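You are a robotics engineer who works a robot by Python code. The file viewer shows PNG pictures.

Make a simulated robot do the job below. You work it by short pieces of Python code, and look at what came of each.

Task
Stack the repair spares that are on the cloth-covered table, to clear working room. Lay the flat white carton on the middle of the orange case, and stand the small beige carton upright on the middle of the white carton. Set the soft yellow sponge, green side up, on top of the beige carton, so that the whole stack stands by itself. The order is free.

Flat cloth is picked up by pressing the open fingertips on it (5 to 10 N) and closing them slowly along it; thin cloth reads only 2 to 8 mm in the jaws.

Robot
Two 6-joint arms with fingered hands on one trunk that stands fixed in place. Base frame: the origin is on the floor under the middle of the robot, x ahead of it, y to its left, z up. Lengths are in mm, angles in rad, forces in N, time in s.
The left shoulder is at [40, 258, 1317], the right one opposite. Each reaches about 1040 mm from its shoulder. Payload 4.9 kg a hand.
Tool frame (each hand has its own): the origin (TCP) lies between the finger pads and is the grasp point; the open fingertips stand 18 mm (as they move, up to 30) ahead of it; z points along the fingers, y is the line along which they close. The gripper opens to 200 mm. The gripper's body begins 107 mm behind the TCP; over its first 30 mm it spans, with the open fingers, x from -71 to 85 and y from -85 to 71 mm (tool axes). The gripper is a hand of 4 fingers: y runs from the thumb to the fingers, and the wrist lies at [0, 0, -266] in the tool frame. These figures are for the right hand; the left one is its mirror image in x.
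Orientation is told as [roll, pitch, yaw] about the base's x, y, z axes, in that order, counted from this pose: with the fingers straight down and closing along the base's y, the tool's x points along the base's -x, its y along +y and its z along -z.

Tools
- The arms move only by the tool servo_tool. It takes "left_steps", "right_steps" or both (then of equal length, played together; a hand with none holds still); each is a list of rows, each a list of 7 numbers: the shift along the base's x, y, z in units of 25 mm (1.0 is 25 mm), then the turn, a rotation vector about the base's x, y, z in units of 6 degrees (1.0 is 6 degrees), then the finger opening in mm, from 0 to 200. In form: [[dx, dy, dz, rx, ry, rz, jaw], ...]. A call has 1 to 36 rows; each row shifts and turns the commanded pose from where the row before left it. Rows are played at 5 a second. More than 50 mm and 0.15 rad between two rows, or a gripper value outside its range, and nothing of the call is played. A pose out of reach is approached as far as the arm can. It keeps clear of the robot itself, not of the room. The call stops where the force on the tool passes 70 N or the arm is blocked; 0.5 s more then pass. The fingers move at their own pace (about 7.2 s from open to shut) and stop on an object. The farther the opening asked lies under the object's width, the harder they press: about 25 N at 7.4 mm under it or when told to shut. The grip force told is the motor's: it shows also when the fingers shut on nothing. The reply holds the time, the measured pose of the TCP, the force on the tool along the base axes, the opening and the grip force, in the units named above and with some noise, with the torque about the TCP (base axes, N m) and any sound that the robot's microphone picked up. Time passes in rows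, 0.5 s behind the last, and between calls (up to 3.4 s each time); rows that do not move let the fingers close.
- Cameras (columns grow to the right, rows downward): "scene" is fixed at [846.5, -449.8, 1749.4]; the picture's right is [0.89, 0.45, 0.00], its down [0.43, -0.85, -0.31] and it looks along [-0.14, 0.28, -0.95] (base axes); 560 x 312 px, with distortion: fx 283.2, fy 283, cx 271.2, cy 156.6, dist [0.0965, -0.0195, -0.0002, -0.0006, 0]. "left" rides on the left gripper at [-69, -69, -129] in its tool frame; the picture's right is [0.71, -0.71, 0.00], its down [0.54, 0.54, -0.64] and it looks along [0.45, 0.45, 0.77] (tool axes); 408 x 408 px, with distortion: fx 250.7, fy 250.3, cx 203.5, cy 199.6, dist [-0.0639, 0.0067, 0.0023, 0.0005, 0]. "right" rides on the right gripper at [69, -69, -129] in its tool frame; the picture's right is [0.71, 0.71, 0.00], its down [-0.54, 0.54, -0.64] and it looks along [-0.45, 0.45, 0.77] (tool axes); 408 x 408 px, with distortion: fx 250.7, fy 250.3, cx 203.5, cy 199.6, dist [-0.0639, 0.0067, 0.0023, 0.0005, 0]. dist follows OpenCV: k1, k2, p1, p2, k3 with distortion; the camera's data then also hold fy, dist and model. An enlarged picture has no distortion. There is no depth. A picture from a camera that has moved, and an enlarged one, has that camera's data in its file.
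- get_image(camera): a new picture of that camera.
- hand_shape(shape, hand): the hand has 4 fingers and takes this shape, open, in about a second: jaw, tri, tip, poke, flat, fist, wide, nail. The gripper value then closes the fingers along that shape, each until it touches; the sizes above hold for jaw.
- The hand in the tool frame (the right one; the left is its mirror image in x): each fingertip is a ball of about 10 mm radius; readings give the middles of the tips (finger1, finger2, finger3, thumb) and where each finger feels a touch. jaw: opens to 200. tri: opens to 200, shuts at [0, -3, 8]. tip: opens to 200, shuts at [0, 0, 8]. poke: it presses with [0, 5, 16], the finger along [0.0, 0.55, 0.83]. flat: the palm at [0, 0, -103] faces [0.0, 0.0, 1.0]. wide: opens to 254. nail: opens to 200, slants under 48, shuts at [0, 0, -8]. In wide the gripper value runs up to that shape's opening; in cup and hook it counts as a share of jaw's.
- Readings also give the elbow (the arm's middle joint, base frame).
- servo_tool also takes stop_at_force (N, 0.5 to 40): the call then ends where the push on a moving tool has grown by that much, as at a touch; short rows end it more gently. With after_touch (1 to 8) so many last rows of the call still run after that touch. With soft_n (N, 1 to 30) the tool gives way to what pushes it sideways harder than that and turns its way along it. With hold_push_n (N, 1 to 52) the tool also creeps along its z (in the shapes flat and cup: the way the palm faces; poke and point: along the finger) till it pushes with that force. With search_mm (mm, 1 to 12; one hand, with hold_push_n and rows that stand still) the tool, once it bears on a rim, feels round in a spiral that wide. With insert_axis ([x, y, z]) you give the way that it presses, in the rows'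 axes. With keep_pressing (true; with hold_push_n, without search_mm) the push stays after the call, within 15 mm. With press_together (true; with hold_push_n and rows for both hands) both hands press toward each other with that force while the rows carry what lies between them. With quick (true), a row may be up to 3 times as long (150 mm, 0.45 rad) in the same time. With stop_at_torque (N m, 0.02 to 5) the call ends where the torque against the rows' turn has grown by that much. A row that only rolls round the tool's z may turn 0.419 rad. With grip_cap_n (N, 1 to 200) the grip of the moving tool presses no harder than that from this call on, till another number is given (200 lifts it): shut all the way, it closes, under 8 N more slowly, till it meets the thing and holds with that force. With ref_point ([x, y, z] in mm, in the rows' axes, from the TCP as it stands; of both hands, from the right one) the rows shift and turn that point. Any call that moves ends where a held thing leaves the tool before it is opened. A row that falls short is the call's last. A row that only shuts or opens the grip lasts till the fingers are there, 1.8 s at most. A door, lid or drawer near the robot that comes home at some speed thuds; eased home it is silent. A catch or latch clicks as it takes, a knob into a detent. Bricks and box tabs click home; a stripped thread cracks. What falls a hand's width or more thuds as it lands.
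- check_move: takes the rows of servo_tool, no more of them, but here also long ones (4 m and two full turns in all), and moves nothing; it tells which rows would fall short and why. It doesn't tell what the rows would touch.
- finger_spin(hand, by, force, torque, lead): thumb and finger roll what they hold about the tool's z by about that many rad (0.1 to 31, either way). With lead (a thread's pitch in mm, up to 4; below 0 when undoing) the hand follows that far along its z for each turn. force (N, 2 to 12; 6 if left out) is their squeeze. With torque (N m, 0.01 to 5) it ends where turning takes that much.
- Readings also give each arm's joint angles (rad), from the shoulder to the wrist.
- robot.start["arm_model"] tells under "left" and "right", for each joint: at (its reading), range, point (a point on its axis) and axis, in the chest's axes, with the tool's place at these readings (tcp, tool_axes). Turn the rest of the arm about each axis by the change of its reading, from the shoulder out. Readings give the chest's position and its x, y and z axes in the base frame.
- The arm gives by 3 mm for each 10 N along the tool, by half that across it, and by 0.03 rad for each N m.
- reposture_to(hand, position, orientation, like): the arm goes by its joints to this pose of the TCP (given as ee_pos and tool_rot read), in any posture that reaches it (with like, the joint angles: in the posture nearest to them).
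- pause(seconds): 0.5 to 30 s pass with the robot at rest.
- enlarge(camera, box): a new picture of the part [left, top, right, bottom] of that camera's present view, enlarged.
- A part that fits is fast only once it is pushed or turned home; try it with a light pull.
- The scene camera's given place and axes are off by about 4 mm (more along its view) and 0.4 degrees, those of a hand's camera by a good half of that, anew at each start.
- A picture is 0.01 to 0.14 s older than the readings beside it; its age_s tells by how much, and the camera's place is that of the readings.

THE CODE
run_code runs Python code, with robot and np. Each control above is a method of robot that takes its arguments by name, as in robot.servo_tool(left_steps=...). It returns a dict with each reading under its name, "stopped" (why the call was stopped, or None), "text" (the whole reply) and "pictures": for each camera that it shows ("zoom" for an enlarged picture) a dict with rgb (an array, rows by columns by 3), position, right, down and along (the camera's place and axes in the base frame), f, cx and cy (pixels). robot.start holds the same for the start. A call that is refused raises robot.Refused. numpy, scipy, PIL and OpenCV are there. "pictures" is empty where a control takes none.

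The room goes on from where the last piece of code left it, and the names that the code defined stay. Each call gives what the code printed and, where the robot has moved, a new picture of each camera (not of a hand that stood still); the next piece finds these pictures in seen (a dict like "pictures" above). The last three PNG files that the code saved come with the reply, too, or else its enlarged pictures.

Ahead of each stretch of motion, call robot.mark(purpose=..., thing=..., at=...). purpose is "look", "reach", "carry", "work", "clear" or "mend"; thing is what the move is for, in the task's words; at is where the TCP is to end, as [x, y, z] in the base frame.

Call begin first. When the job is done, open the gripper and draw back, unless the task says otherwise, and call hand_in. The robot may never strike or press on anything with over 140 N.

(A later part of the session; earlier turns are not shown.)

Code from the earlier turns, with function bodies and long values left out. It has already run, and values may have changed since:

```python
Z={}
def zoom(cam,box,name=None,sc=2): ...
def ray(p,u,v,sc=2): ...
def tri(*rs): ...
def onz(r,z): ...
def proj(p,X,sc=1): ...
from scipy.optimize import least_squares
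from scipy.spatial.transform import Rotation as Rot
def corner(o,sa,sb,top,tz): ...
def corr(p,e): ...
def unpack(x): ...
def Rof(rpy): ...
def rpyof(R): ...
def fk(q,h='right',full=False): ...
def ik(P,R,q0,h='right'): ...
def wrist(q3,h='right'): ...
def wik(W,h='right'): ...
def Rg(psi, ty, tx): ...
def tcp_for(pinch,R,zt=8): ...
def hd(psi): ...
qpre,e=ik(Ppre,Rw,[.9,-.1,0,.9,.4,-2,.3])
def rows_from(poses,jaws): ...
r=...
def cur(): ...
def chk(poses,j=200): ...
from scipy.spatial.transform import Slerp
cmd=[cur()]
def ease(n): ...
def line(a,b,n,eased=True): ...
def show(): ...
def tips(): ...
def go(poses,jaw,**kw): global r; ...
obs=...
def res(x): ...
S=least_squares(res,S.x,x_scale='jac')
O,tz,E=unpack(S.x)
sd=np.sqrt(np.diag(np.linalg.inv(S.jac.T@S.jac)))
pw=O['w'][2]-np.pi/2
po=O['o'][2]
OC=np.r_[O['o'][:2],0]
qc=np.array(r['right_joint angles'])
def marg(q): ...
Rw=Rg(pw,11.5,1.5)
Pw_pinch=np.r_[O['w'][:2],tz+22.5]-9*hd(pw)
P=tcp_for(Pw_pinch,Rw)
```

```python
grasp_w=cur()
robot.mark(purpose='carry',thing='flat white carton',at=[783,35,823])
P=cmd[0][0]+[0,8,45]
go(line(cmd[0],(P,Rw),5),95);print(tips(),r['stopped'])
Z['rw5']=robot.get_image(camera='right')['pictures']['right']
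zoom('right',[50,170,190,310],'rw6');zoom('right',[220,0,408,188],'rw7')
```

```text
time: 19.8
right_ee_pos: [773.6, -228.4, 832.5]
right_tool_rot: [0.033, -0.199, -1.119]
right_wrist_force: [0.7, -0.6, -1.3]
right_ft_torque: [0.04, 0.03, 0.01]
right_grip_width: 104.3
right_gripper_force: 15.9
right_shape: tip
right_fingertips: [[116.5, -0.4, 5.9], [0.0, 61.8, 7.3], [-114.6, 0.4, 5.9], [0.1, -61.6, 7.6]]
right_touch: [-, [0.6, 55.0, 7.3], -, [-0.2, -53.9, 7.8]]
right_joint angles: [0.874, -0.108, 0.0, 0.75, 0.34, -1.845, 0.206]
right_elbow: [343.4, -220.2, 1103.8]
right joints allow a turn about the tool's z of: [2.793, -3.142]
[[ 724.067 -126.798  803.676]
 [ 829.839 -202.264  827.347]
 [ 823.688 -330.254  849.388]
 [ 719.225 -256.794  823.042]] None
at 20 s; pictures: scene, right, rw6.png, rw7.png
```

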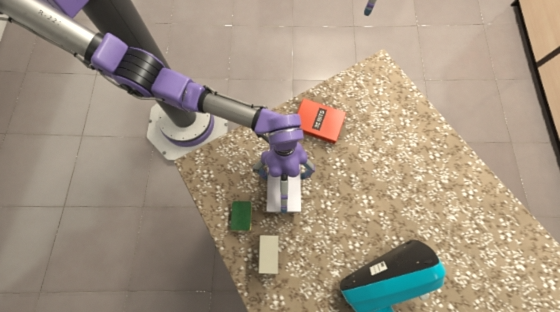

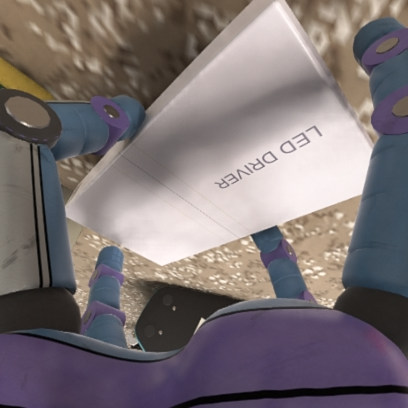

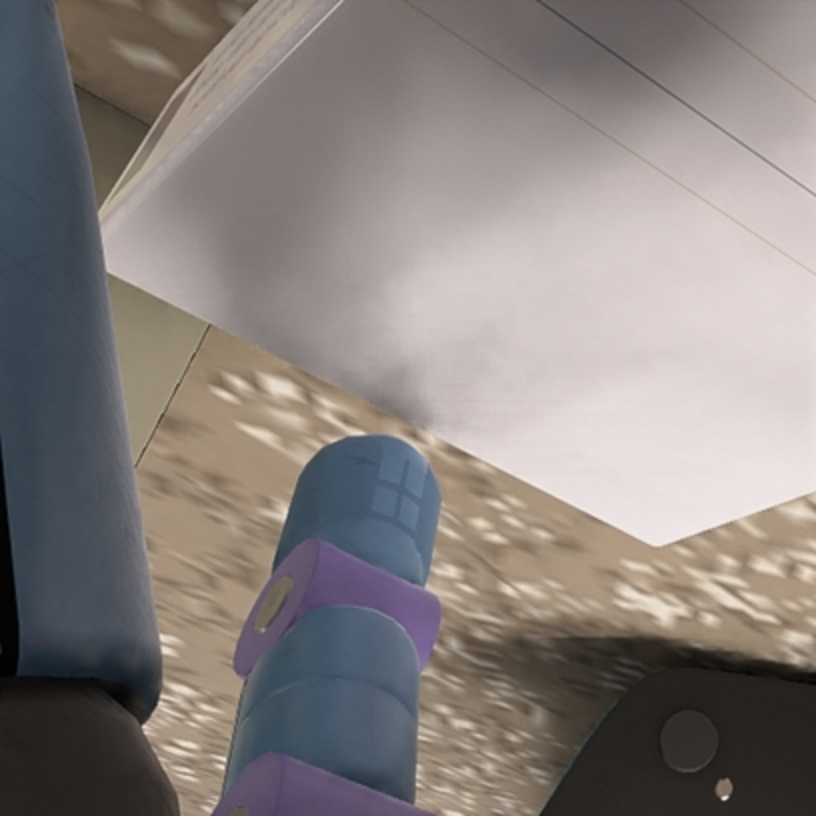

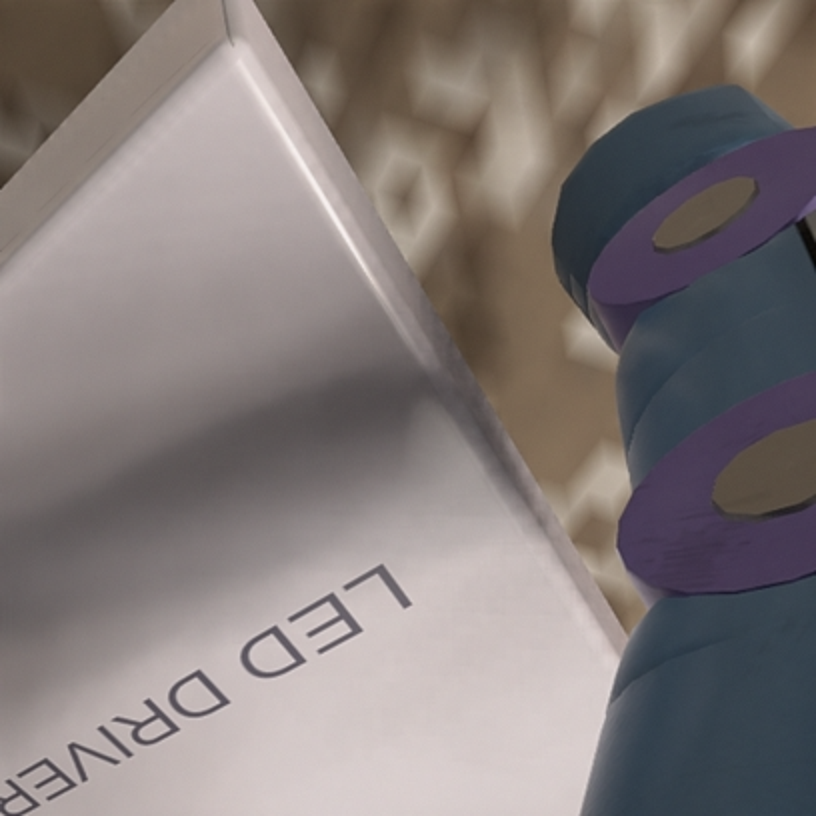

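```python
def Rz(a): return Rot.from_euler('z',a).as_matrix()
def inhand(n,grasp,ob,now=None):
    o=O[n];H=o[5]-tz;gp,gR=grasp;p,R=now or cur()
    c0=gR.T@(np.r_[o[:2],tz]-gp);A0=gR.T@Rz(o[2]);pv=np.array([0,0,7.5])
    def pose(x):
        D=Rot.from_rotvec(x[3:]).as_matrix();return pv+D@(c0-pv)+x[:3],D@A0
    def f(x):
        c,A=pose(x);e=list(x[:3]/2)+list(x[3:]/[.015,.1,.015])
        for im,sa,sb,t,u,v in ob:
            e+=list((proj(corr(Z[im],E[im[0]]),p+R@(c+A@[sa*o[3]/2,sb*o[4]/2,t*H]),2)-[u,v])/5)
        return np.array(e)
    s=least_squares(f,np.zeros(6));print('inhand',s.x,s.cost);return pose(s.x)
cw,Aw=inhand('w',grasp_w,[('rw6',1,-1,1,659,548),('rw7',-1,1,1,232,38),('rw6',-1,-1,1,78,258)])
print(cw,cur()[0]+cur()[1]@cw,np.degrees(Rot.from_matrix(cur()[1]@Aw).as_euler('xyz')))
def spline(keys,n,ts=None):
    from scipy.interpolate import PchipInterpolator
    Ps=np.array([k[0] for k in keys])
    if ts is None:
        ts=np.r_[0,np.cumsum(np.linalg.norm(np.diff(Ps,axis=0),axis=1))];ts/=ts[-1]
    f=PchipInterpolator(ts,Ps);sl=Slerp(ts,Rot.from_matrix([k[1] for k in keys]))
    return [(f(s),sl(min(s,1)).as_matrix()) for s in ease(n)]
for dpsi,ty,tx in [(.2,13.5,3),(.25,13.5,2.5),(.25,14,2.5),(.28,13.5,2)]:
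    Rp=Rg(po+dpsi,ty,tx);Pp=OC+[0,0,O['o'][5]]-Rp@cw
    path=spline([cmd[0],(np.array([776,-150,Pp[2]+34]),Rg(pw+.5,12,2)),(Pp+[-3,-22,18],Rp)],18)
    q,e=ik(Pp,Rp,qpre)
    print(Pp,q,round(e,1),marg(q),np.degrees(Rot.from_matrix(Rp@Aw).as_euler('xyz')),chk(path+[(Pp+[0,-2,5],Rp),(Pp,Rp),(Pp-[0,0,5],Rp)],95))
```

```text
inhand [ 0.916 -1.206  0.735 -0.001  0.041 -0.001] 0.7563862951921048
[-5.496 -0.796 32.675] [ 779.027 -238.936  801.548] [ 1.772 -0.183 25.994]
[780.842  33.515 823.622] [ 1.038 -0.351  0.     0.368  0.277 -1.419 -1.147] 0.0 0.003083778985664476 [ -0.312  -1.34  107.185] right hand would fall short: row 16, 19 (row 16: the arm would meet the robot's body; short by 10.0 mm and 0.052 rad; another posture of the arm reaches the last pose)
[780.998  33.164 823.628] [ 1.047 -0.349  0.     0.353  0.282 -1.413 -1.201] 0.0 0.00709280644334509 [ -0.315  -0.84  110.05 ] every row is in reach
[780.748  33.076 823.513] [ 1.016 -0.351  0.     0.407  0.281 -1.433 -1.2  ] 0.0 -0.0014226050017807634 [ -0.815  -0.843 110.036] right hand would fall short: row 15, 16, 17, 19, 20 (row 15: the arm would meet the robot's body; short by 10.0 mm and 0.052 rad; another posture of the arm reaches the last pose)
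[781.054  33.053 823.631] [ 1.052 -0.349  0.     0.345  0.28  -1.41  -1.232] 0.0 0.007916328751482793 [ -0.318  -0.34  111.769] every row is in reach
at 20 s; pictures: scene
```

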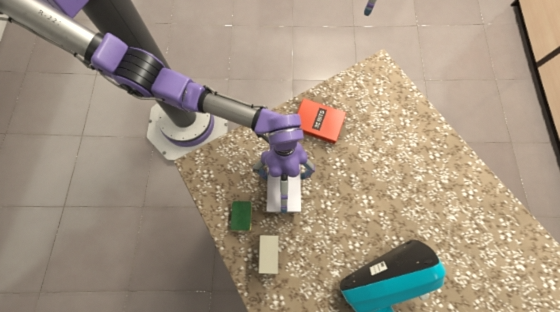

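```python
Rp=Rg(po+.25,13.5,2.5);Pp=OC+[0,0,O['o'][5]]-Rp@cw
path=spline([cmd[0],(np.array([776,-150,Pp[2]+34]),Rg(pw+.5,12,2)),(Pp+[-3,-22,18],Rp)],18)
robot.mark(purpose='carry',thing='flat white carton',at=Pp.tolist())
go(path,95);print(cmd[0][0],tips(),r['stopped'])
zoom('scene',[255,80,385,153],'so2');zoom('right',[50,170,190,310],'rw8');zoom('right',[120,0,408,288],'rw9')
```

```text
time: 23.5
right_ee_pos: [776.9, 1.4, 844.0]
right_tool_rot: [0.045, -0.229, 0.281]
right_wrist_force: [0.8, -0.9, -0.8]
right_ft_torque: [0.01, 0.01, 0.0]
right_grip_width: 104.2
right_gripper_force: 15.8
right_shape: tip
right_fingertips: [[116.5, -0.4, 5.9], [0.0, 61.8, 7.3], [-114.6, 0.4, 5.9], [0.1, -61.6, 7.6]]
right_touch: [-, [0.4, 55.6, 7.8], -, [0.2, -54.0, 8.6]]
right_joint angles: [0.913, -0.332, 0.0, 0.651, 0.337, -1.628, -1.114]
right_elbow: [338.7, -135.6, 1128.6]
right hand out of reach, approached as far as the arm can: row 16 (row 16: the arm would meet the robot's body; short by 3.0 mm and 0.017 rad)
right joints allow a turn about the tool's z of: [4.014, 0.0]
[777.998  11.164 841.628] [[669.218 -29.821 811.796]
 [760.672  61.316 839.605]
 [885.228  33.36  864.292]
 [796.037 -56.77  833.884]] None
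at 23 s; pictures: scene, right, so2.png, rw8.png, rw9.png
```

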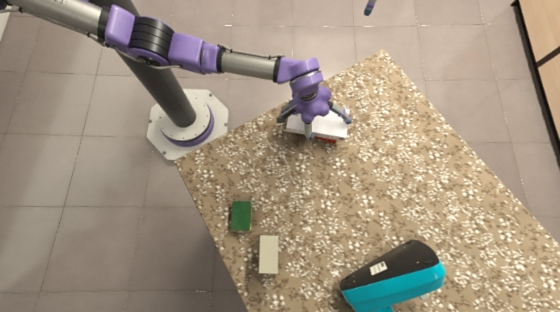

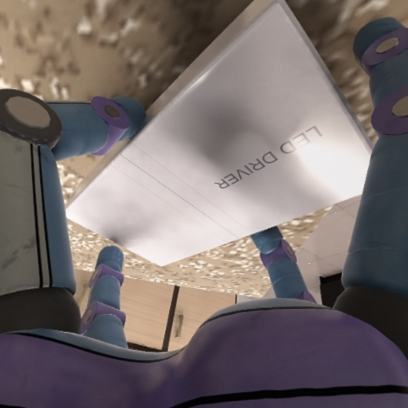

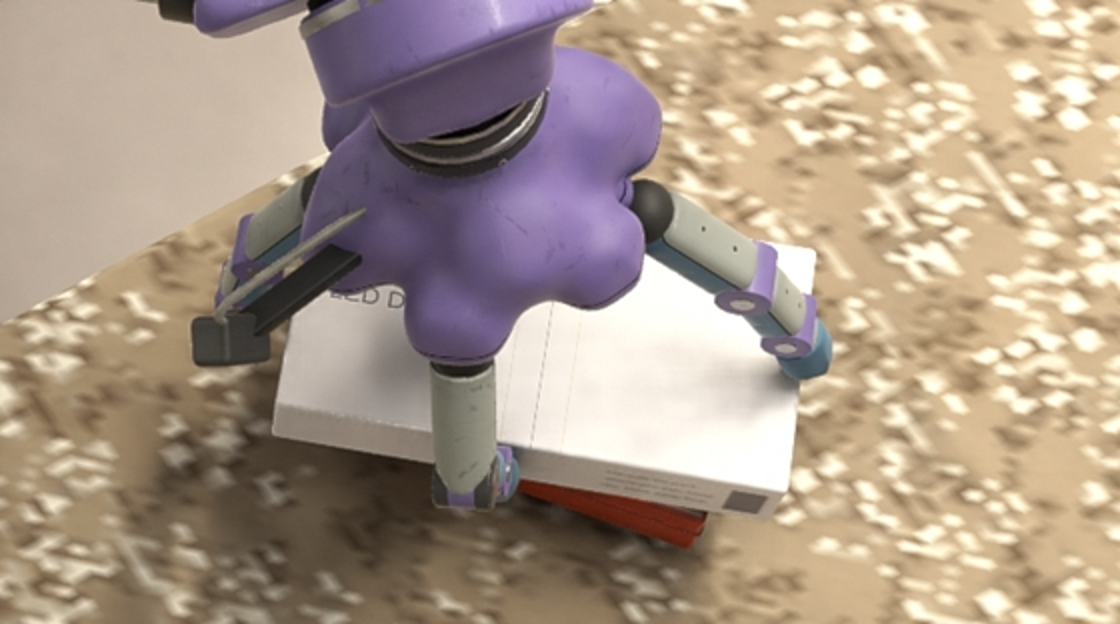

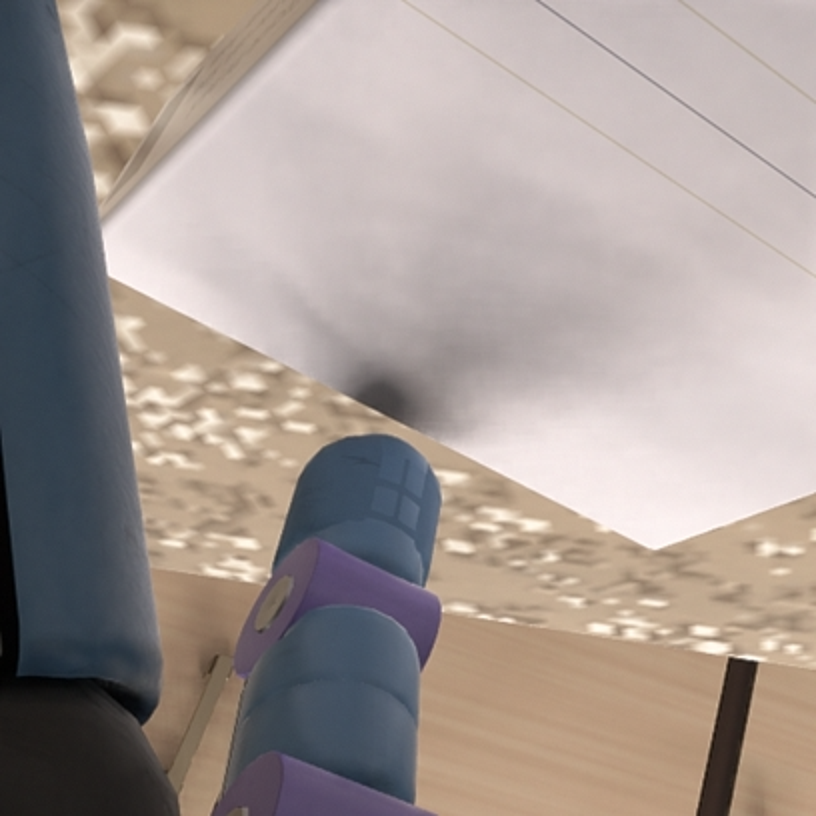

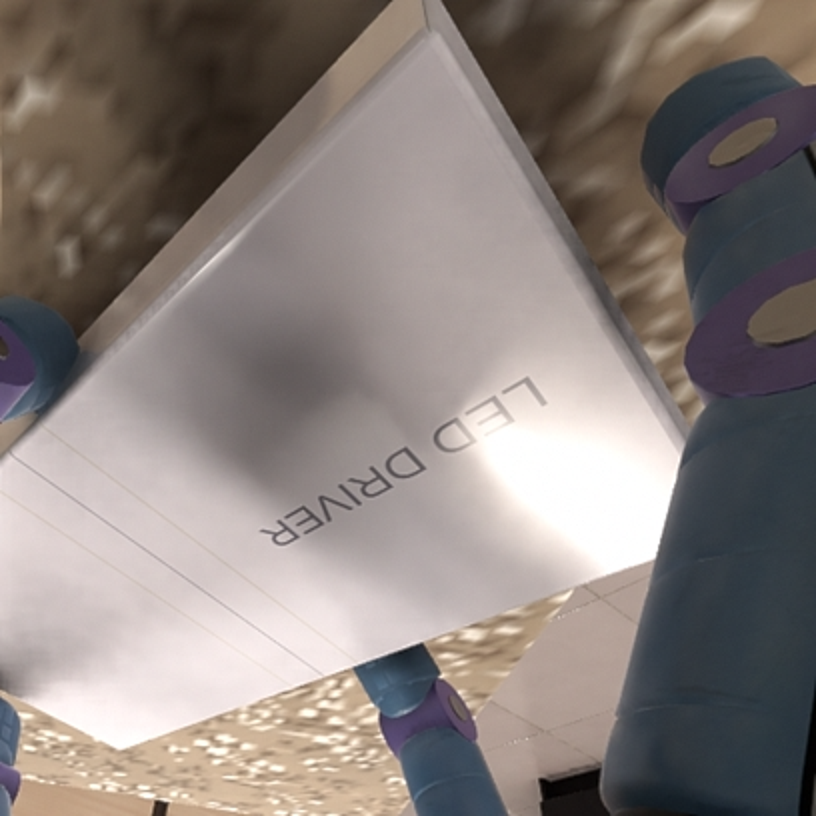

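```python
p,R=cur();o=O['w'];H=o[5]-tz
for sa,sb,t,u,v in [(-1,1,1,276,403),(-1,1,0,273,436),(-1,-1,1,783,489),(-1,-1,0,771,519),(1,-1,1,816,249)]:
    X=p+R@(cw+Aw@[sa*o[3]/2,sb*o[4]/2,t*H]);print(X,onz(ray(corr(Z['so2'],E['s']),u,v),X[2])-X)
qc=np.array(r['right_joint angles']);print(marg(qc),ik(p,R,qc),marg(ik(p,R,qc)[0]))
for dpsi,ty,tx in [(.25,13.3,3),(.28,13.3,2.7),(.28,13.3,3.2),(.28,13.1,3.2)]:
    Rp=Rg(po+dpsi,ty,tx);Pp=OC+[0,0,O['o'][5]]-Rp@cw
    path=line(cur(),(Pp+[-2,-15,12],Rp),3,False)+[(Pp+d,Rp) for d in ([-1,-8,9],[0,-3,6],[0,0,3],[0,0,0],[0,0,-3],[0,0,-6])]
    qs=[ik(*k,qc)[0] for k in path]
    print(np.array([marg(q) for q in qs]),qs[-3][3],qs[-1][3],chk(path,95))
```

```text
[705.158 -76.565 846.222] [0.86  6.732 0.   ]
[704.99  -76.097 812.704] [1.339 6.364 0.   ]
[903.977 -18.162 846.038] [-0.186  6.489  0.   ]
[903.809 -17.694 812.52 ] [2.774 7.72  0.   ]
[873.144  86.808 847.66 ] [2.026 6.264 0.   ]
-0.004269999999999996 (array([ 0.912, -0.332,  0.   ,  0.652,  0.336, -1.628, -1.112]), np.float64(8.738236407672112e-13)) -0.004552664753270819
[-0.005 -0.003 -0.001  0.002  0.004  0.008  0.011  0.015  0.019  0.026] 0.32493954294986305 0.23981921585278065 every row is in reach
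[-0.005 -0.002  0.001  0.004  0.006  0.01   0.014  0.018  0.023  0.032] 0.3118439337550043 0.20183271593437233 every row is in reach
[-0.005 -0.001  0.003  0.008  0.01   0.014  0.018  0.022  0.027  0.039] 0.30770727520427266 0.1698586020600824 every row is in reach
[-0.005 -0.     0.005  0.011  0.012  0.018  0.022  0.027  0.037  0.039] 0.2691046744994121 0.16985875623937996 every row is in reach
at 23 s; pictures: scene
```

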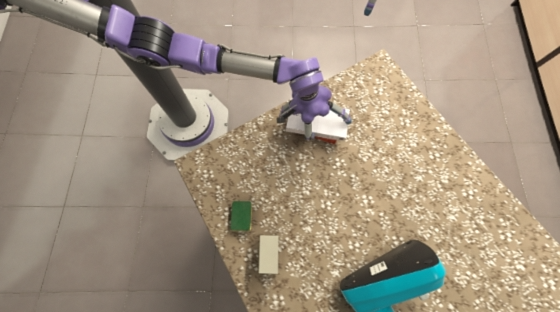

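```python
print(Z['rw8']['position'],p+R@[69,-69,-129])
dS=np.array([-1.2,-6,0])
Rp=Rg(po+.23,13.4,2.6);Pp=OC+dS+[0,0,O['o'][5]]-Rp@cw
path=line(cur(),(Pp+[-2,-12,12],Rp),3,False)+[(Pp+d,Rp) for d in ([-1,-7,9],[0,-2.5,6.5],[0,0,4],[0,0,2],[0,0,0.5],[0,0,-1],[0,0,-2.5],[0,0,-4],[0,0,-5.5])]
qs=[ik(*k,qc)[0] for k in path];t=chk(path,95);print(np.array([marg(q) for q in qs]),[round(q[3],2) for q in qs],t)
if t.startswith('every'):
    robot.mark(purpose='carry',thing='flat white carton',at=Pp.tolist())
    go(path,95,stop_at_force=2.5);print(Pp,tips(),r['stopped'])
    zoom('scene',[255,80,385,153],'so3')
```

```text
[703.8 -98.3 951.9] [705.632 -96.955 950.819]
[-0.005 -0.005 -0.006 -0.006 -0.004 -0.002 -0.001  0.001  0.002  0.003
  0.005  0.006  0.008] [np.float64(0.65), np.float64(0.63), np.float64(0.6), np.float64(0.57), np.float64(0.52), np.float64(0.47), np.float64(0.44), np.float64(0.43), np.float64(0.42), np.float64(0.41), np.float64(0.4), np.float64(0.39), np.float64(0.38)] right hand would fall short: row 1, 2, 5, 6 (row 1: the arm would meet the robot's body; short by 5.0 mm and 0.017 rad; another posture of the arm reaches the last pose)
at 23 s; pictures: scene
```

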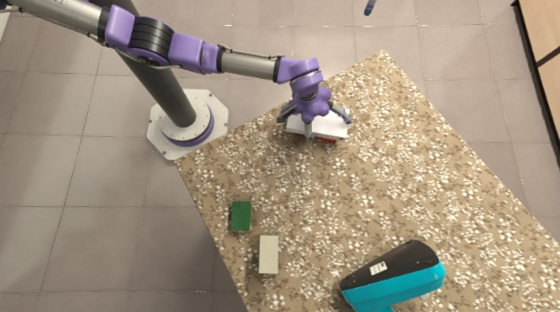

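```python
Rp=Rg(po+.24,13.0,2.8);Pp=OC+dS+[0,0,O['o'][5]]-Rp@cw
path=line(cur(),(Pp+[-1,-13,12],Rp),3,False)+[(Pp+d,Rp) for d in ([0,-7,9],[0,-2.5,6.5],[0,0,4],[0,0,2],[0,0,0.5],[0,0,-1],[0,0,-2.5],[0,0,-4],[0,0,-5.5])]
qs=[ik(*k,qc)[0] for k in path];t=chk(path,95);print(np.array([marg(q) for q in qs]),np.array([q[3] for q in qs]),t)
if t.startswith('every'):
    robot.mark(purpose='carry',thing='flat white carton',at=Pp.tolist())
    go(path,95,stop_at_force=2.5);print(Pp,tips(),r['stopped'])
    zoom('scene',[255,80,385,153],'so3')
```

```text
[-0.005 -0.002  0.001  0.005  0.006  0.006  0.008  0.01   0.011  0.013
  0.014  0.016  0.018] [0.652 0.617 0.578 0.535 0.478 0.439 0.406 0.393 0.382 0.371 0.358 0.345
 0.331] every row is in reach
time: 26.4
right_ee_pos: [781.8, 27.2, 822.2]
right_tool_rot: [0.053, -0.235, 0.336]
right_wrist_force: [-0.9, 0.1, -0.2]
right_ft_torque: [-0.07, 0.03, 0.01]
right_grip_width: 104.2
right_gripper_force: 16.0
right_shape: tip
right_fingertips: [[116.5, -0.4, 5.9], [0.0, 61.8, 7.3], [-114.6, 0.4, 5.9], [0.1, -61.6, 7.6]]
right_touch: [-, [-0.7, 54.9, 7.0], -, [-0.5, -53.7, 8.5]]
right_joint angles: [1.033, -0.34, 0.0, 0.379, 0.297, -1.429, -1.203]
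right_elbow: [355.9, -133.5, 1166.2]
right joints allow a turn about the tool's z of: [4.189, -1.745]
stopped in row 12 (right hand): the force on the tool changed by as much as was asked; the commanded pose now lies on the row's line, as far along as the tool got
[780.055  27.219 823.736] [[676.166  -9.784 789.323]
 [762.208  86.136 818.294]
 [888.074  65.069 843.175]
 [804.243 -29.693 811.622]] stopped in row 12 (right hand): the force on the tool changed by as much as was asked; the commanded pose now lies on the row's line, as far along as the tool got
at 26 s; pictures: scene, right, so3.png
```

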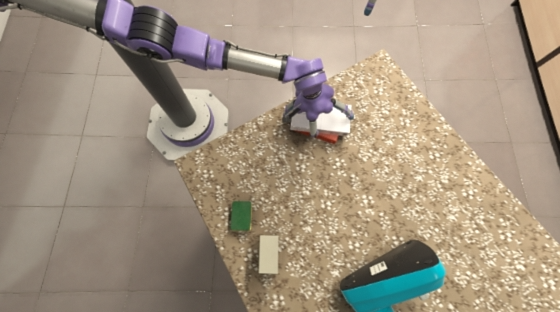

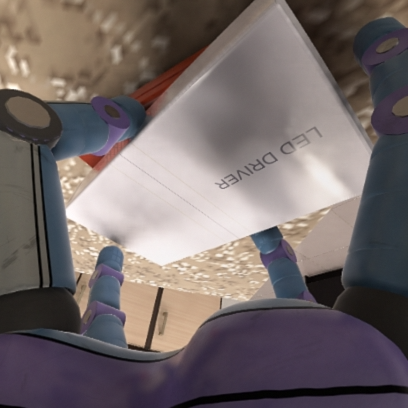

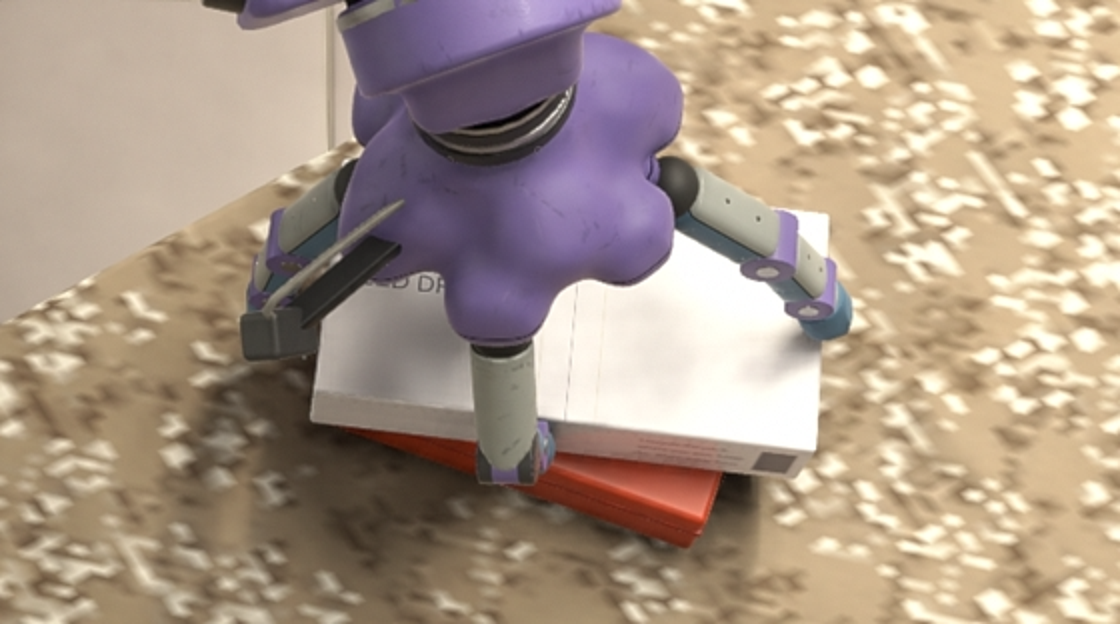

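```python
zt=O['o'][5]+O['w'][5]-tz
pts=[onz(ray(corr(Z['so3'],E['s']),u,v),zt) for u,v in [(312,391),(817,449),(829,213)]]
print(pts,(pts[0]+pts[2])/2,OC)
qc=np.array(r['right_joint angles']);pb=O['b'][2];Hb=O['b'][5]-tz
for ty,tx in [(21,-8),(22,-7),(24,-6),(25,-5)]:
    Rb=Rg(pb,ty,tx);Pb=tcp_for(np.r_[O['b'][:2],tz+73],Rb);q,e=ik(Pb,Rb,qc);print(ty,tx,q,round(e,1))
    for ps in (1.45,1.55,1.677):
        R=Rg(ps,ty,tx);P=tcp_for(OC+dS+[0,0,zt+73],R)
        for up in (0,20):
            q2,e=ik(P+[0,0,up],R,q);print('   ',ps,up,q2,round(e,1),round(marg(q2),3))
```

```text
[array([713.953, -49.886, 826.655]), array([910.757,  20.59 , 826.655]), array([874.349, 124.165, 826.655])] [794.151  37.139 826.655] [792.972  38.182   0.   ]
21 -8 [ 1.014  0.298  0.     0.435  0.678 -1.307 -1.995] 0.0
    1.45 0 [ 0.982 -0.283  0.     0.671  0.665 -1.705 -2.313] 0.0 0.059
    1.45 20 [ 0.987 -0.287  0.     0.712  0.689 -1.765 -2.276] 0.0 0.056
    1.55 0 [ 1.034 -0.27   0.     0.581  0.704 -1.694 -2.423] 0.0 0.083
    1.55 20 [ 1.035 -0.274  0.     0.63   0.728 -1.758 -2.382] 0.0 0.08
    1.677 0 [ 1.133 -0.254  0.     0.405  0.741 -1.647 -2.584] 0.0 0.12
    1.677 20 [ 1.118 -0.258  0.     0.481  0.767 -1.726 -2.533] 0.0 0.113
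22 -7 [ 1.014  0.306  0.     0.429  0.711 -1.302 -2.012] 0.0
    1.45 0 [ 0.999 -0.273  0.     0.641  0.696 -1.701 -2.319] 0.0 0.072
    1.45 20 [ 1.002 -0.277  0.     0.685  0.72  -1.763 -2.28 ] 0.0 0.069
    1.55 0 [ 1.059 -0.26   0.     0.535  0.732 -1.684 -2.433] 0.0 0.098
    1.55 20 [ 1.057 -0.264  0.     0.59   0.757 -1.751 -2.39 ] 0.0 0.094
    1.677 0 [ 1.198 -0.244  0.     0.282  0.76  -1.594 -2.623] 0.0 0.142
    1.677 20 [ 1.16  -0.249  0.     0.403  0.79  -1.699 -2.555] 0.0 0.13
24 -6 [ 0.988  0.32   0.     0.464  0.767 -1.302 -2.029] 0.0
    1.45 0 [ 1.008 -0.258  0.     0.619  0.745 -1.695 -2.334] 0.0 0.09
    1.45 20 [ 1.01  -0.262  0.     0.666  0.768 -1.757 -2.292] 0.0 0.086
    1.55 0 [ 1.081 -0.245  0.     0.491  0.779 -1.67  -2.455] 0.0 0.118
    1.55 20 [ 1.074 -0.249  0.     0.553  0.804 -1.74  -2.407] 0.0 0.113
    1.677 0 [ 1.255 -0.231  0.     0.17   0.799 -1.541 -2.675] 2.3 0.167
    1.677 20 [ 1.224 -0.233  0.     0.279  0.826 -1.643 -2.606] 0.0 0.158
25 -5 [ 0.99   0.328  0.     0.454  0.799 -1.296 -2.047] 0.0
    1.45 0 [ 1.027 -0.249  0.     0.584  0.774 -1.688 -2.342] 0.0 0.103
    1.45 20 [ 1.027 -0.252  0.     0.634  0.798 -1.752 -2.299] 0.0 0.099
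    1.55 0 [ 1.114 -0.236  0.     0.428  0.804 -1.649 -2.474] 0.0 0.134
    1.55 20 [ 1.101 -0.24   0.     0.502  0.829 -1.726 -2.421] 0.0 0.128
    1.677 0 [ 1.254 -0.225  0.     0.17   0.824 -1.554 -2.674] 5.5 0.172
    1.677 20 [ 1.281 -0.226  0.     0.17   0.843 -1.593 -2.647] 2.3 0.174
at 26 s; pictures: none, as the robot has not moved
```

```python
Rb=Rg(pb,22,-7);Pb=tcp_for(np.r_[O['b'][:2],tz+73],Rb)
p,R=cur()
k1=(p+[0,-7,28],Rg(.35,11,3.5))
up=line((p,R),k1,4,False)
trav=spline([k1,(p+[2,-70,62],Rg(.37,13,2)),(np.array([815,-270,905.]),Rg(.42,19,-4)),(Pb+[0,0,55],Rb)],17)
path=[(p,R)]+up+trav[1:]
qs=[];q=qc
for k in path: q,e=ik(*k,q);qs.append(q)
t=chk(path,136);print(np.array([marg(q) for q in qs]),np.array([q[3] for q in qs]),t)
print(max(np.linalg.norm(b[0]-a[0]) for a,b in zip(path,path[1:])))
if t.startswith('every'):
    robot.mark(purpose='clear',thing='flat white carton',at=k1[0].tolist())
    go([(p,R)]+up,136);print(tips())
    if not r['stopped'] and tips()[1,2]>zt+12:
        robot.mark(purpose='reach',thing='small beige carton',at=Pb.tolist())
        go(trav,136);print(cmd[0][0],tips())
```

```text
[0.014 0.014 0.017 0.021 0.026 0.03  0.027 0.024 0.027 0.042 0.071 0.115
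 0.174 0.243 0.315 0.387 0.455 0.516 0.568 0.609 0.638 0.657 0.663] [0.375 0.375 0.38  0.382 0.382 0.379 0.43  0.539 0.662 0.775 0.866 0.935
 0.98  1.002 1.006 0.99  0.95  0.895 0.831 0.764 0.702 0.658 0.642] every row is in reach
47.14158715640891
time: 28.7
right_ee_pos: [780.9, 19.8, 850.4]
right_tool_rot: [0.063, -0.187, 0.336]
right_wrist_force: [-0.6, -0.2, 0.2]
right_ft_torque: [-0.04, -0.02, 0.0]
right_grip_width: 135.6
right_gripper_force: 0.0
right_shape: tip
right_fingertips: [[145.9, -0.7, -13.6], [0.4, 77.5, 7.4], [-146.1, -0.1, -13.7], [0.2, -77.9, 8.3]]
right_joint angles: [1.084, -0.332, 0.0, 0.368, 0.367, -1.538, -1.164]
right_elbow: [365.8, -138.8, 1180.7]
right joints allow a turn about the tool's z of: [4.189, -1.745]
[[643.698 -29.764 836.569]
 [755.313  93.285 847.863]
 [914.344  65.385 890.99 ]
 [808.491 -52.361 837.405]]
time: 32.6
right_ee_pos: [837.5, -467.5, 895.2]
right_tool_rot: [-0.133, -0.374, 0.501]
right_wrist_force: [0.1, -0.1, -0.2]
right_ft_torque: [-0.02, 0.03, 0.03]
right_grip_width: 135.6
right_gripper_force: 0.0
right_shape: tip
right_fingertips: [[145.9, -0.7, -13.6], [0.4, 77.5, 7.4], [-146.1, -0.1, -13.7], [0.2, -77.9, 8.3]]
right_joint angles: [0.977, 0.321, 0.0, 0.634, 0.782, -1.51, -1.885]
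right_elbow: [350.7, -375.3, 1145.6]
right joints allow a turn about the tool's z of: [4.887, -1.047]
[ 838.017 -467.513  893.586] [[ 713.495 -534.14   854.531]
 [ 806.394 -398.074  878.66 ]
 [ 951.606 -403.057  961.229]
 [ 874.276 -536.647  897.085]]
at 33 s; pictures: scene, right
```

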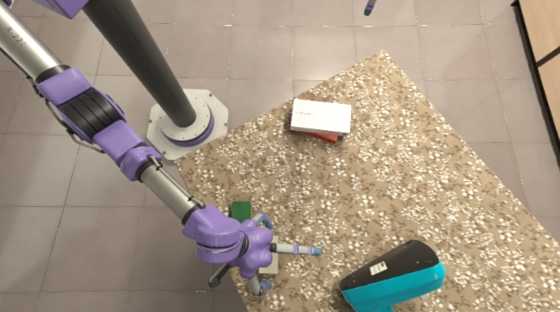

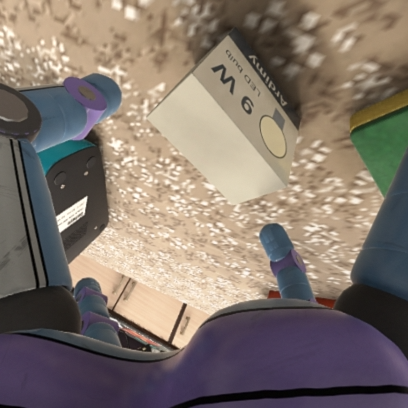

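```python
zoom('right',[130,20,325,215],'rb4');zoom('scene',[270,90,376,150],'so4')
for sa in (-1,1):
    for sb in (-1,1):
        print(sa,sb,[proj(corr(Z['rb4'],E['r']),corner(O['b'],sa,sb,t,tz),2).round() for t in (1,0)])
```

```text
-1 -1 [array([249., 260.]), array([427.,  56.])]
-1 1 [array([628., 714.]), array([687., 437.])]
1 -1 [array([ 67., 440.]), array([261., 226.])]
1 1 [array([414., 784.]), array([509., 531.])]
at 33 s; pictures: rb4.png, so4.png
```

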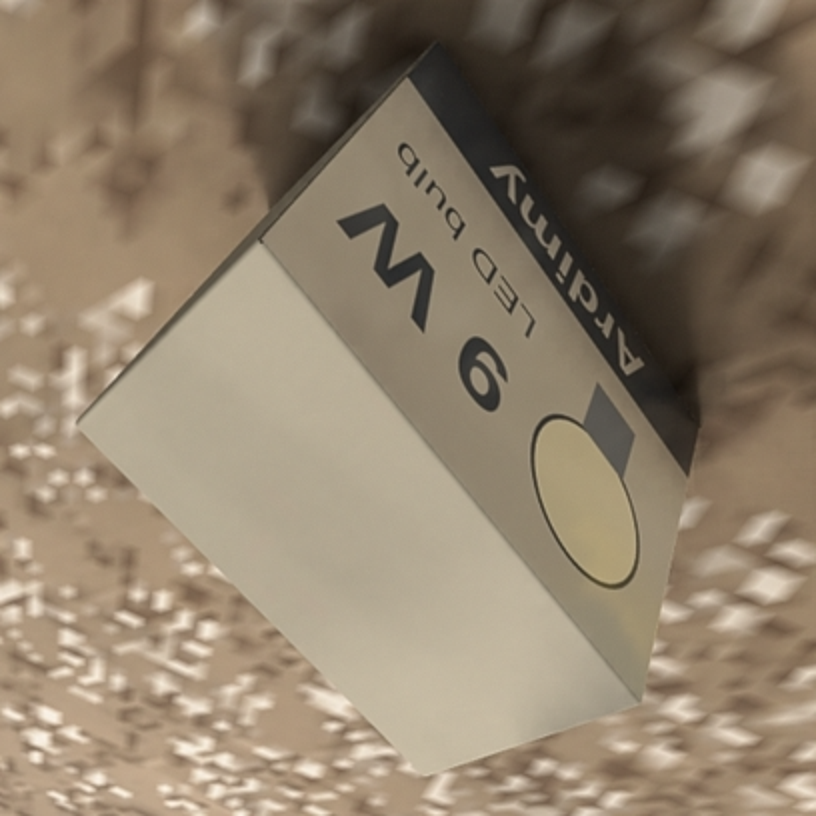

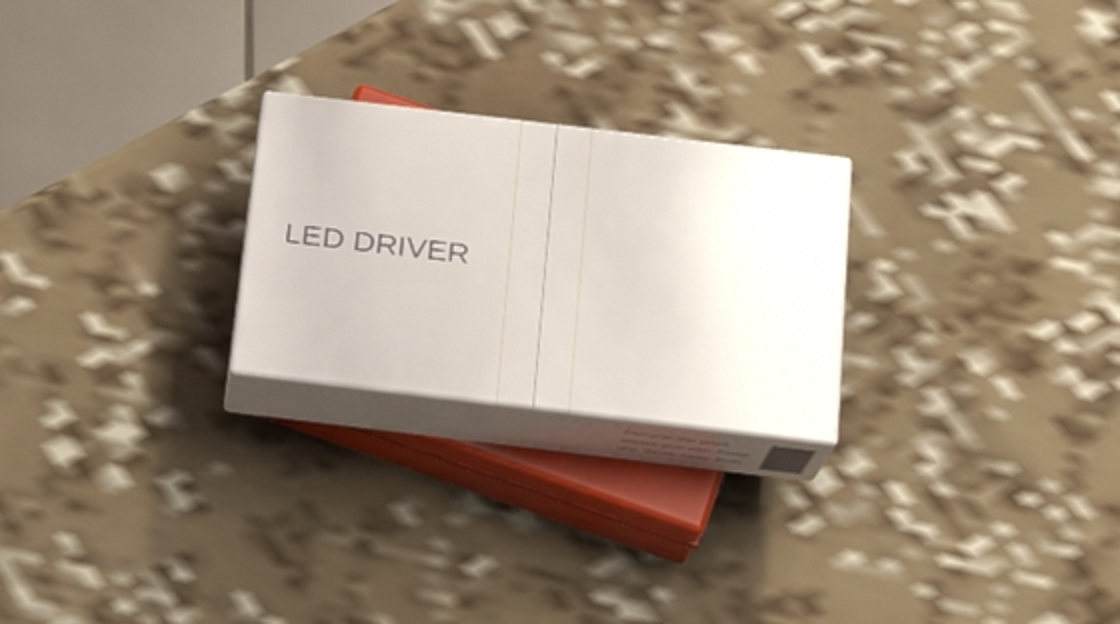

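```python
pts=np.array([onz(ray(corr(Z['so4'],E['s']),u,v),zt) for u,v in [(228,372),(838,445),(852,157),(263,91)]]);WC=pts.mean(0);print('white',WC)
print('case',[onz(ray(corr(Z['so4'],E['s']),u,v),O['o'][5])-corner(O['o'],a,b,1,tz) for a,b,u,v in [(-1,1,357,84),(1,-1,706,531)]])
def shiftfit(n,ob):
    def f(x): return np.r_[np.concatenate([proj(corr(Z[im],E[im[0]]),corner(O[n],a,b,t,tz)+x,2)-[u,v] for im,a,b,t,u,v in ob])/2,x[2]/1.5]
    s=least_squares(f,np.zeros(3));print('shift',s.x,s.cost);return s.x
db=shiftfit('b',[('rb4',-1,-1,1,261,240),('rb4',-1,-1,0,437,41),('rb4',-1,1,1,641,703),('rb4',-1,1,0,701,424),('rb4',1,-1,1,75,424),('rb4',1,1,1,425,778)])
if np.linalg.norm(db)<8:
    O['b'][:2]+=db[:2]
    Pb=tcp_for(np.r_[O['b'][:2],tz+73],Rb)
    robot.mark(purpose='reach',thing='small beige carton',at=Pb.tolist())
    go(line(cmd[0],(Pb,Rb),6),[136,136,132,126,121,118]);print(Pb,tips())
    if not r['stopped']: go([cmd[0]]*3,94,grip_cap_n=10);print(tips())
```

```text
white [794.475  37.05  826.655]
case [array([-0.331, -0.108,  0.   ]), array([0.737, 0.381, 0.   ])]
shift [-2.665 -2.166 -0.67 ] 3.0023906802298037
time: 34.2
right_ee_pos: [833.8, -469.0, 838.8]
right_tool_rot: [-0.133, -0.374, 0.501]
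right_wrist_force: [0.0, 0.2, -0.6]
right_ft_torque: [0.02, 0.01, 0.02]
right_grip_width: 117.5
right_gripper_force: 0.0
right_shape: tip
right_fingertips: [[146.3, -0.1, -12.9], [0.4, 67.9, 7.3], [-145.0, -0.4, -12.3], [0.9, -68.5, 7.8]]
right_joint angles: [0.991, 0.311, 0.0, 0.471, 0.723, -1.332, -1.998]
right_elbow: [357.1, -371.7, 1149.1]
right joints allow a turn about the tool's z of: [4.887, -0.873]
[ 835.352 -469.679  838.586] [[ 709.475 -535.243  797.265]
 [ 806.818 -408.149  823.537]
 [ 947.672 -405.236  903.173]
 [ 865.739 -530.098  839.73 ]]
time: 35.9
right_ee_pos: [833.9, -469.0, 838.8]
right_tool_rot: [-0.131, -0.377, 0.5]
right_wrist_force: [-0.5, -0.4, -0.3]
right_mean force: [0.25, -0.23, 0.21]
right_ft_torque: [0.0, 0.0, 0.0]
right_grip_width: 99.6
right_gripper_force: 9.6
right_shape: tip
right_fingertips: [[127.0, -0.8, 1.6], [0.2, 59.0, 7.8], [-127.6, 0.3, 0.2], [-0.1, -58.2, 8.8]]
right_touch: [-, [-0.2, 52.3, 8.4], -, [-0.7, -52.0, 7.2]]
right_joint angles: [0.991, 0.311, 0.0, 0.471, 0.723, -1.332, -1.997]
right_elbow: [357.1, -371.7, 1149.1]
right joints allow a turn about the tool's z of: [4.887, -0.873]
[[ 731.233 -526.229  790.669]
 [ 811.17  -415.925  824.371]
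 [ 937.962 -411.841  885.553]
 [ 862.559 -520.404  837.793]]
at 36 s; pictures: scene, right
```

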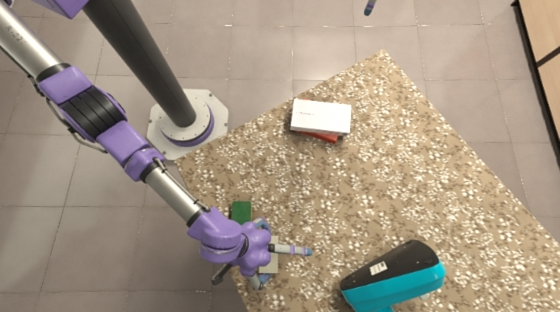

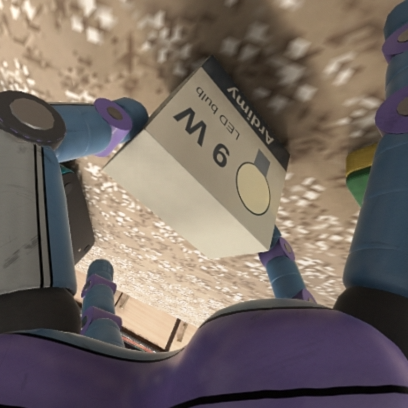

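```python
grasp_b=cur();qc=np.array(r['right_joint angles'])
zoom('right',[90,50,310,270],'rb5')
cb=grasp_b[1].T@(np.r_[O['b'][:2],tz]-grasp_b[0]);print(cb)
Rp=Rg(1.6,22,-7);Pp=WC+dS-Rp@cb
path=spline([cmd[0],(cmd[0][0]+[-2,6,40],Rb),(np.array([812,-280,Pp[2]+30]),Rg(.9,22,-7)),(Pp+[3,-90,32],Rg(1.4,22,-7)),(Pp+[0,0,15],Rp)],22)
qs=[];q=qc
for k in path: q,e=ik(*k,q);qs.append(q)
t=chk(path+[(Pp-[0,0,5],Rp)],94);print(np.array([marg(q) for q in qs]),np.array([q[3] for q in qs]),t)
if t.startswith('every'):
    robot.mark(purpose='carry',thing='small beige carton',at=Pp.tolist())
    go(path,94);print(cmd[0][0],tips())
    zoom('right',[90,50,310,270],'rb6');zoom('scene',[260,80,390,153],'so5')
```

```text
[26.041  7.646 76.004]
[0.656 0.656 0.656 0.655 0.653 0.649 0.633 0.602 0.557 0.502 0.448 0.398
 0.347 0.297 0.251 0.211 0.178 0.152 0.133 0.121 0.114 0.112 0.111] [0.463 0.481 0.532 0.602 0.665 0.714 0.783 0.863 0.938 0.995 1.024 1.032
 1.027 1.009 0.977 0.931 0.874 0.807 0.732 0.657 0.589 0.539 0.521] every row is in reach
time: 40.6
right_ee_pos: [790.8, 27.1, 922.7]
right_tool_rot: [-0.131, -0.38, 1.648]
right_wrist_force: [0.1, -0.8, -0.9]
right_ft_torque: [-0.06, 0.0, 0.01]
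right_grip_width: 98.6
right_gripper_force: 10.4
right_shape: tip
right_fingertips: [[114.3, -0.1, 6.1], [0.2, 59.0, 7.8], [-115.6, -0.4, 6.5], [-0.1, -58.2, 8.8]]
right_touch: [-, [-0.2, 52.9, 8.4], -, [0.4, -52.2, 7.2]]
right_joint angles: [1.086, -0.255, 0.0, 0.529, 0.77, -1.733, -2.456]
right_elbow: [374.5, -166.3, 1178.4]
right joints allow a turn about the tool's z of: [5.411, -0.524]
[791.214  26.662 922.213] [[799.707 -76.429 874.7  ]
 [733.068  28.192 908.287]
 [783.579 136.594 959.642]
 [849.436  32.147 921.695]]
at 41 s; pictures: scene, right, rb5.png, rb6.png, so5.png
```

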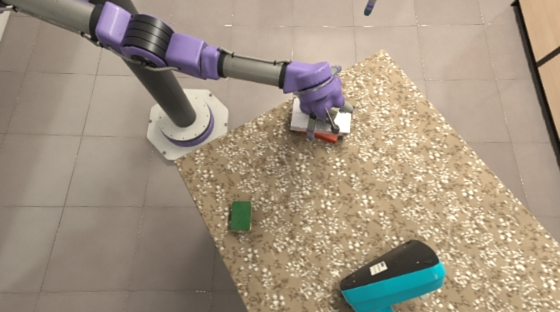

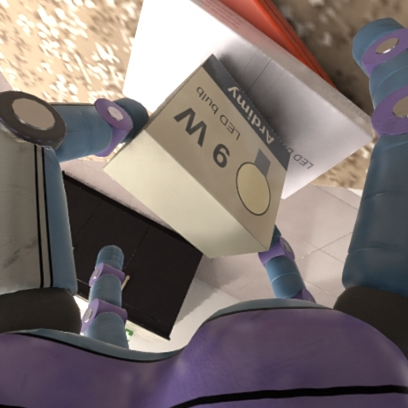

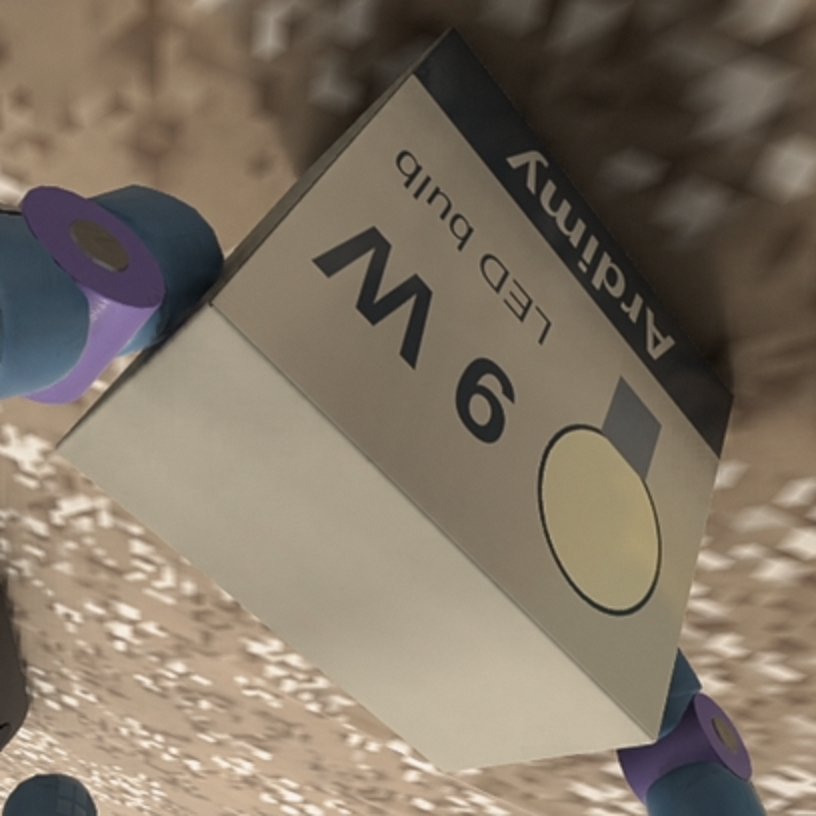

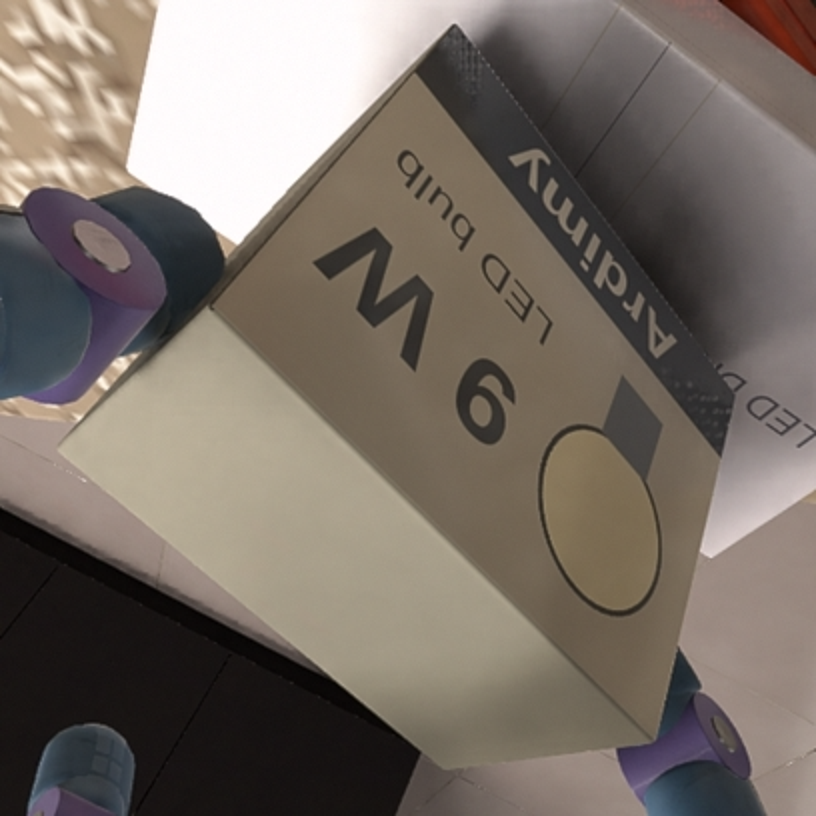

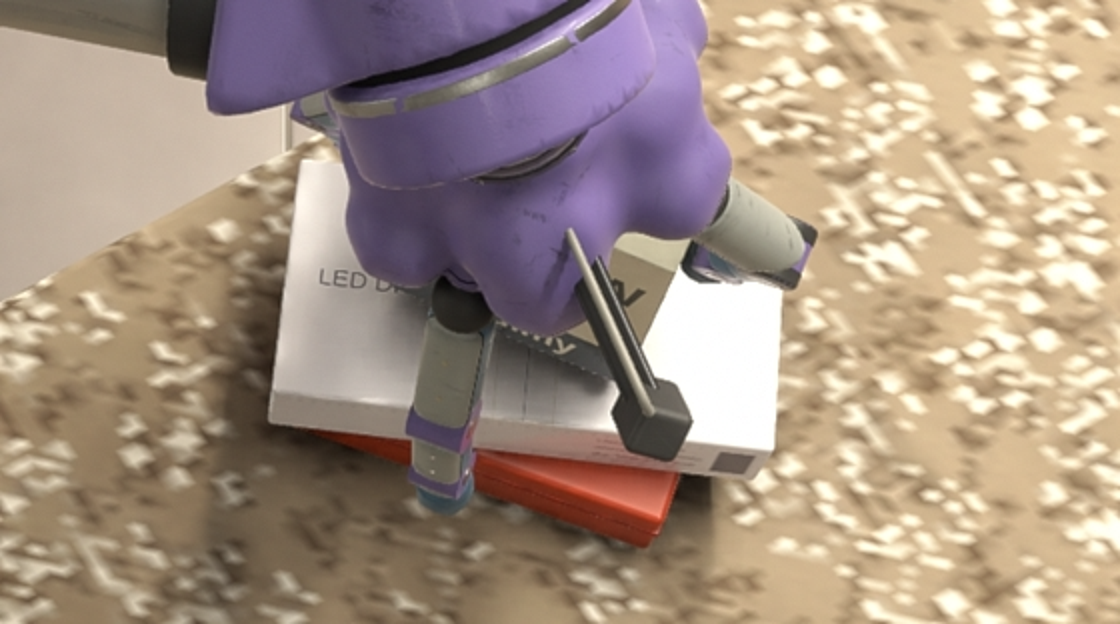

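```python
zoom('right',[280,60,400,180],'rw10')
cb2,Ab2=inhand('b',grasp_b,[('rb6',-1,-1,1,213,306),('rb6',-1,-1,0,455,23),('rb6',-1,1,1,657,741),('rb6',-1,1,0,736,394),('rb6',1,-1,1,57,449),('rb6',1,1,1,449,771)])
p,R=cur();print('beige foot',p+R@cb2,np.degrees(Rot.from_matrix(R@Ab2).as_euler('xyz')))
wy=np.arctan2(*(pts[1]-pts[0]+pts[2]-pts[3])[1::-1])+np.pi/2
O['w2']=np.r_[WC[:2],wy,O['w'][3:5],zt]
dw=shiftfit('w2',[('rb6',1,-1,1,126,171),('rb6',1,1,1,711,558),('rb6',-1,0,1,670,42)])
print(WC+dw)
print(proj(corr(Z['rw10'],E['r']),corner(O['w2'],-1,1,1,tz)+dw,2))
```

```text
inhand [-1.756  4.135  0.864  0.005  0.007 -0.001] 3.2687969084508
beige foot [789.06   32.76  841.489] [-0.275  0.208 91.389]
shift [-2.549 -4.603 -1.686] 1.887476441438007
[791.926  32.448 824.969]
[612.219 541.567]
at 41 s; pictures: rw10.png
```

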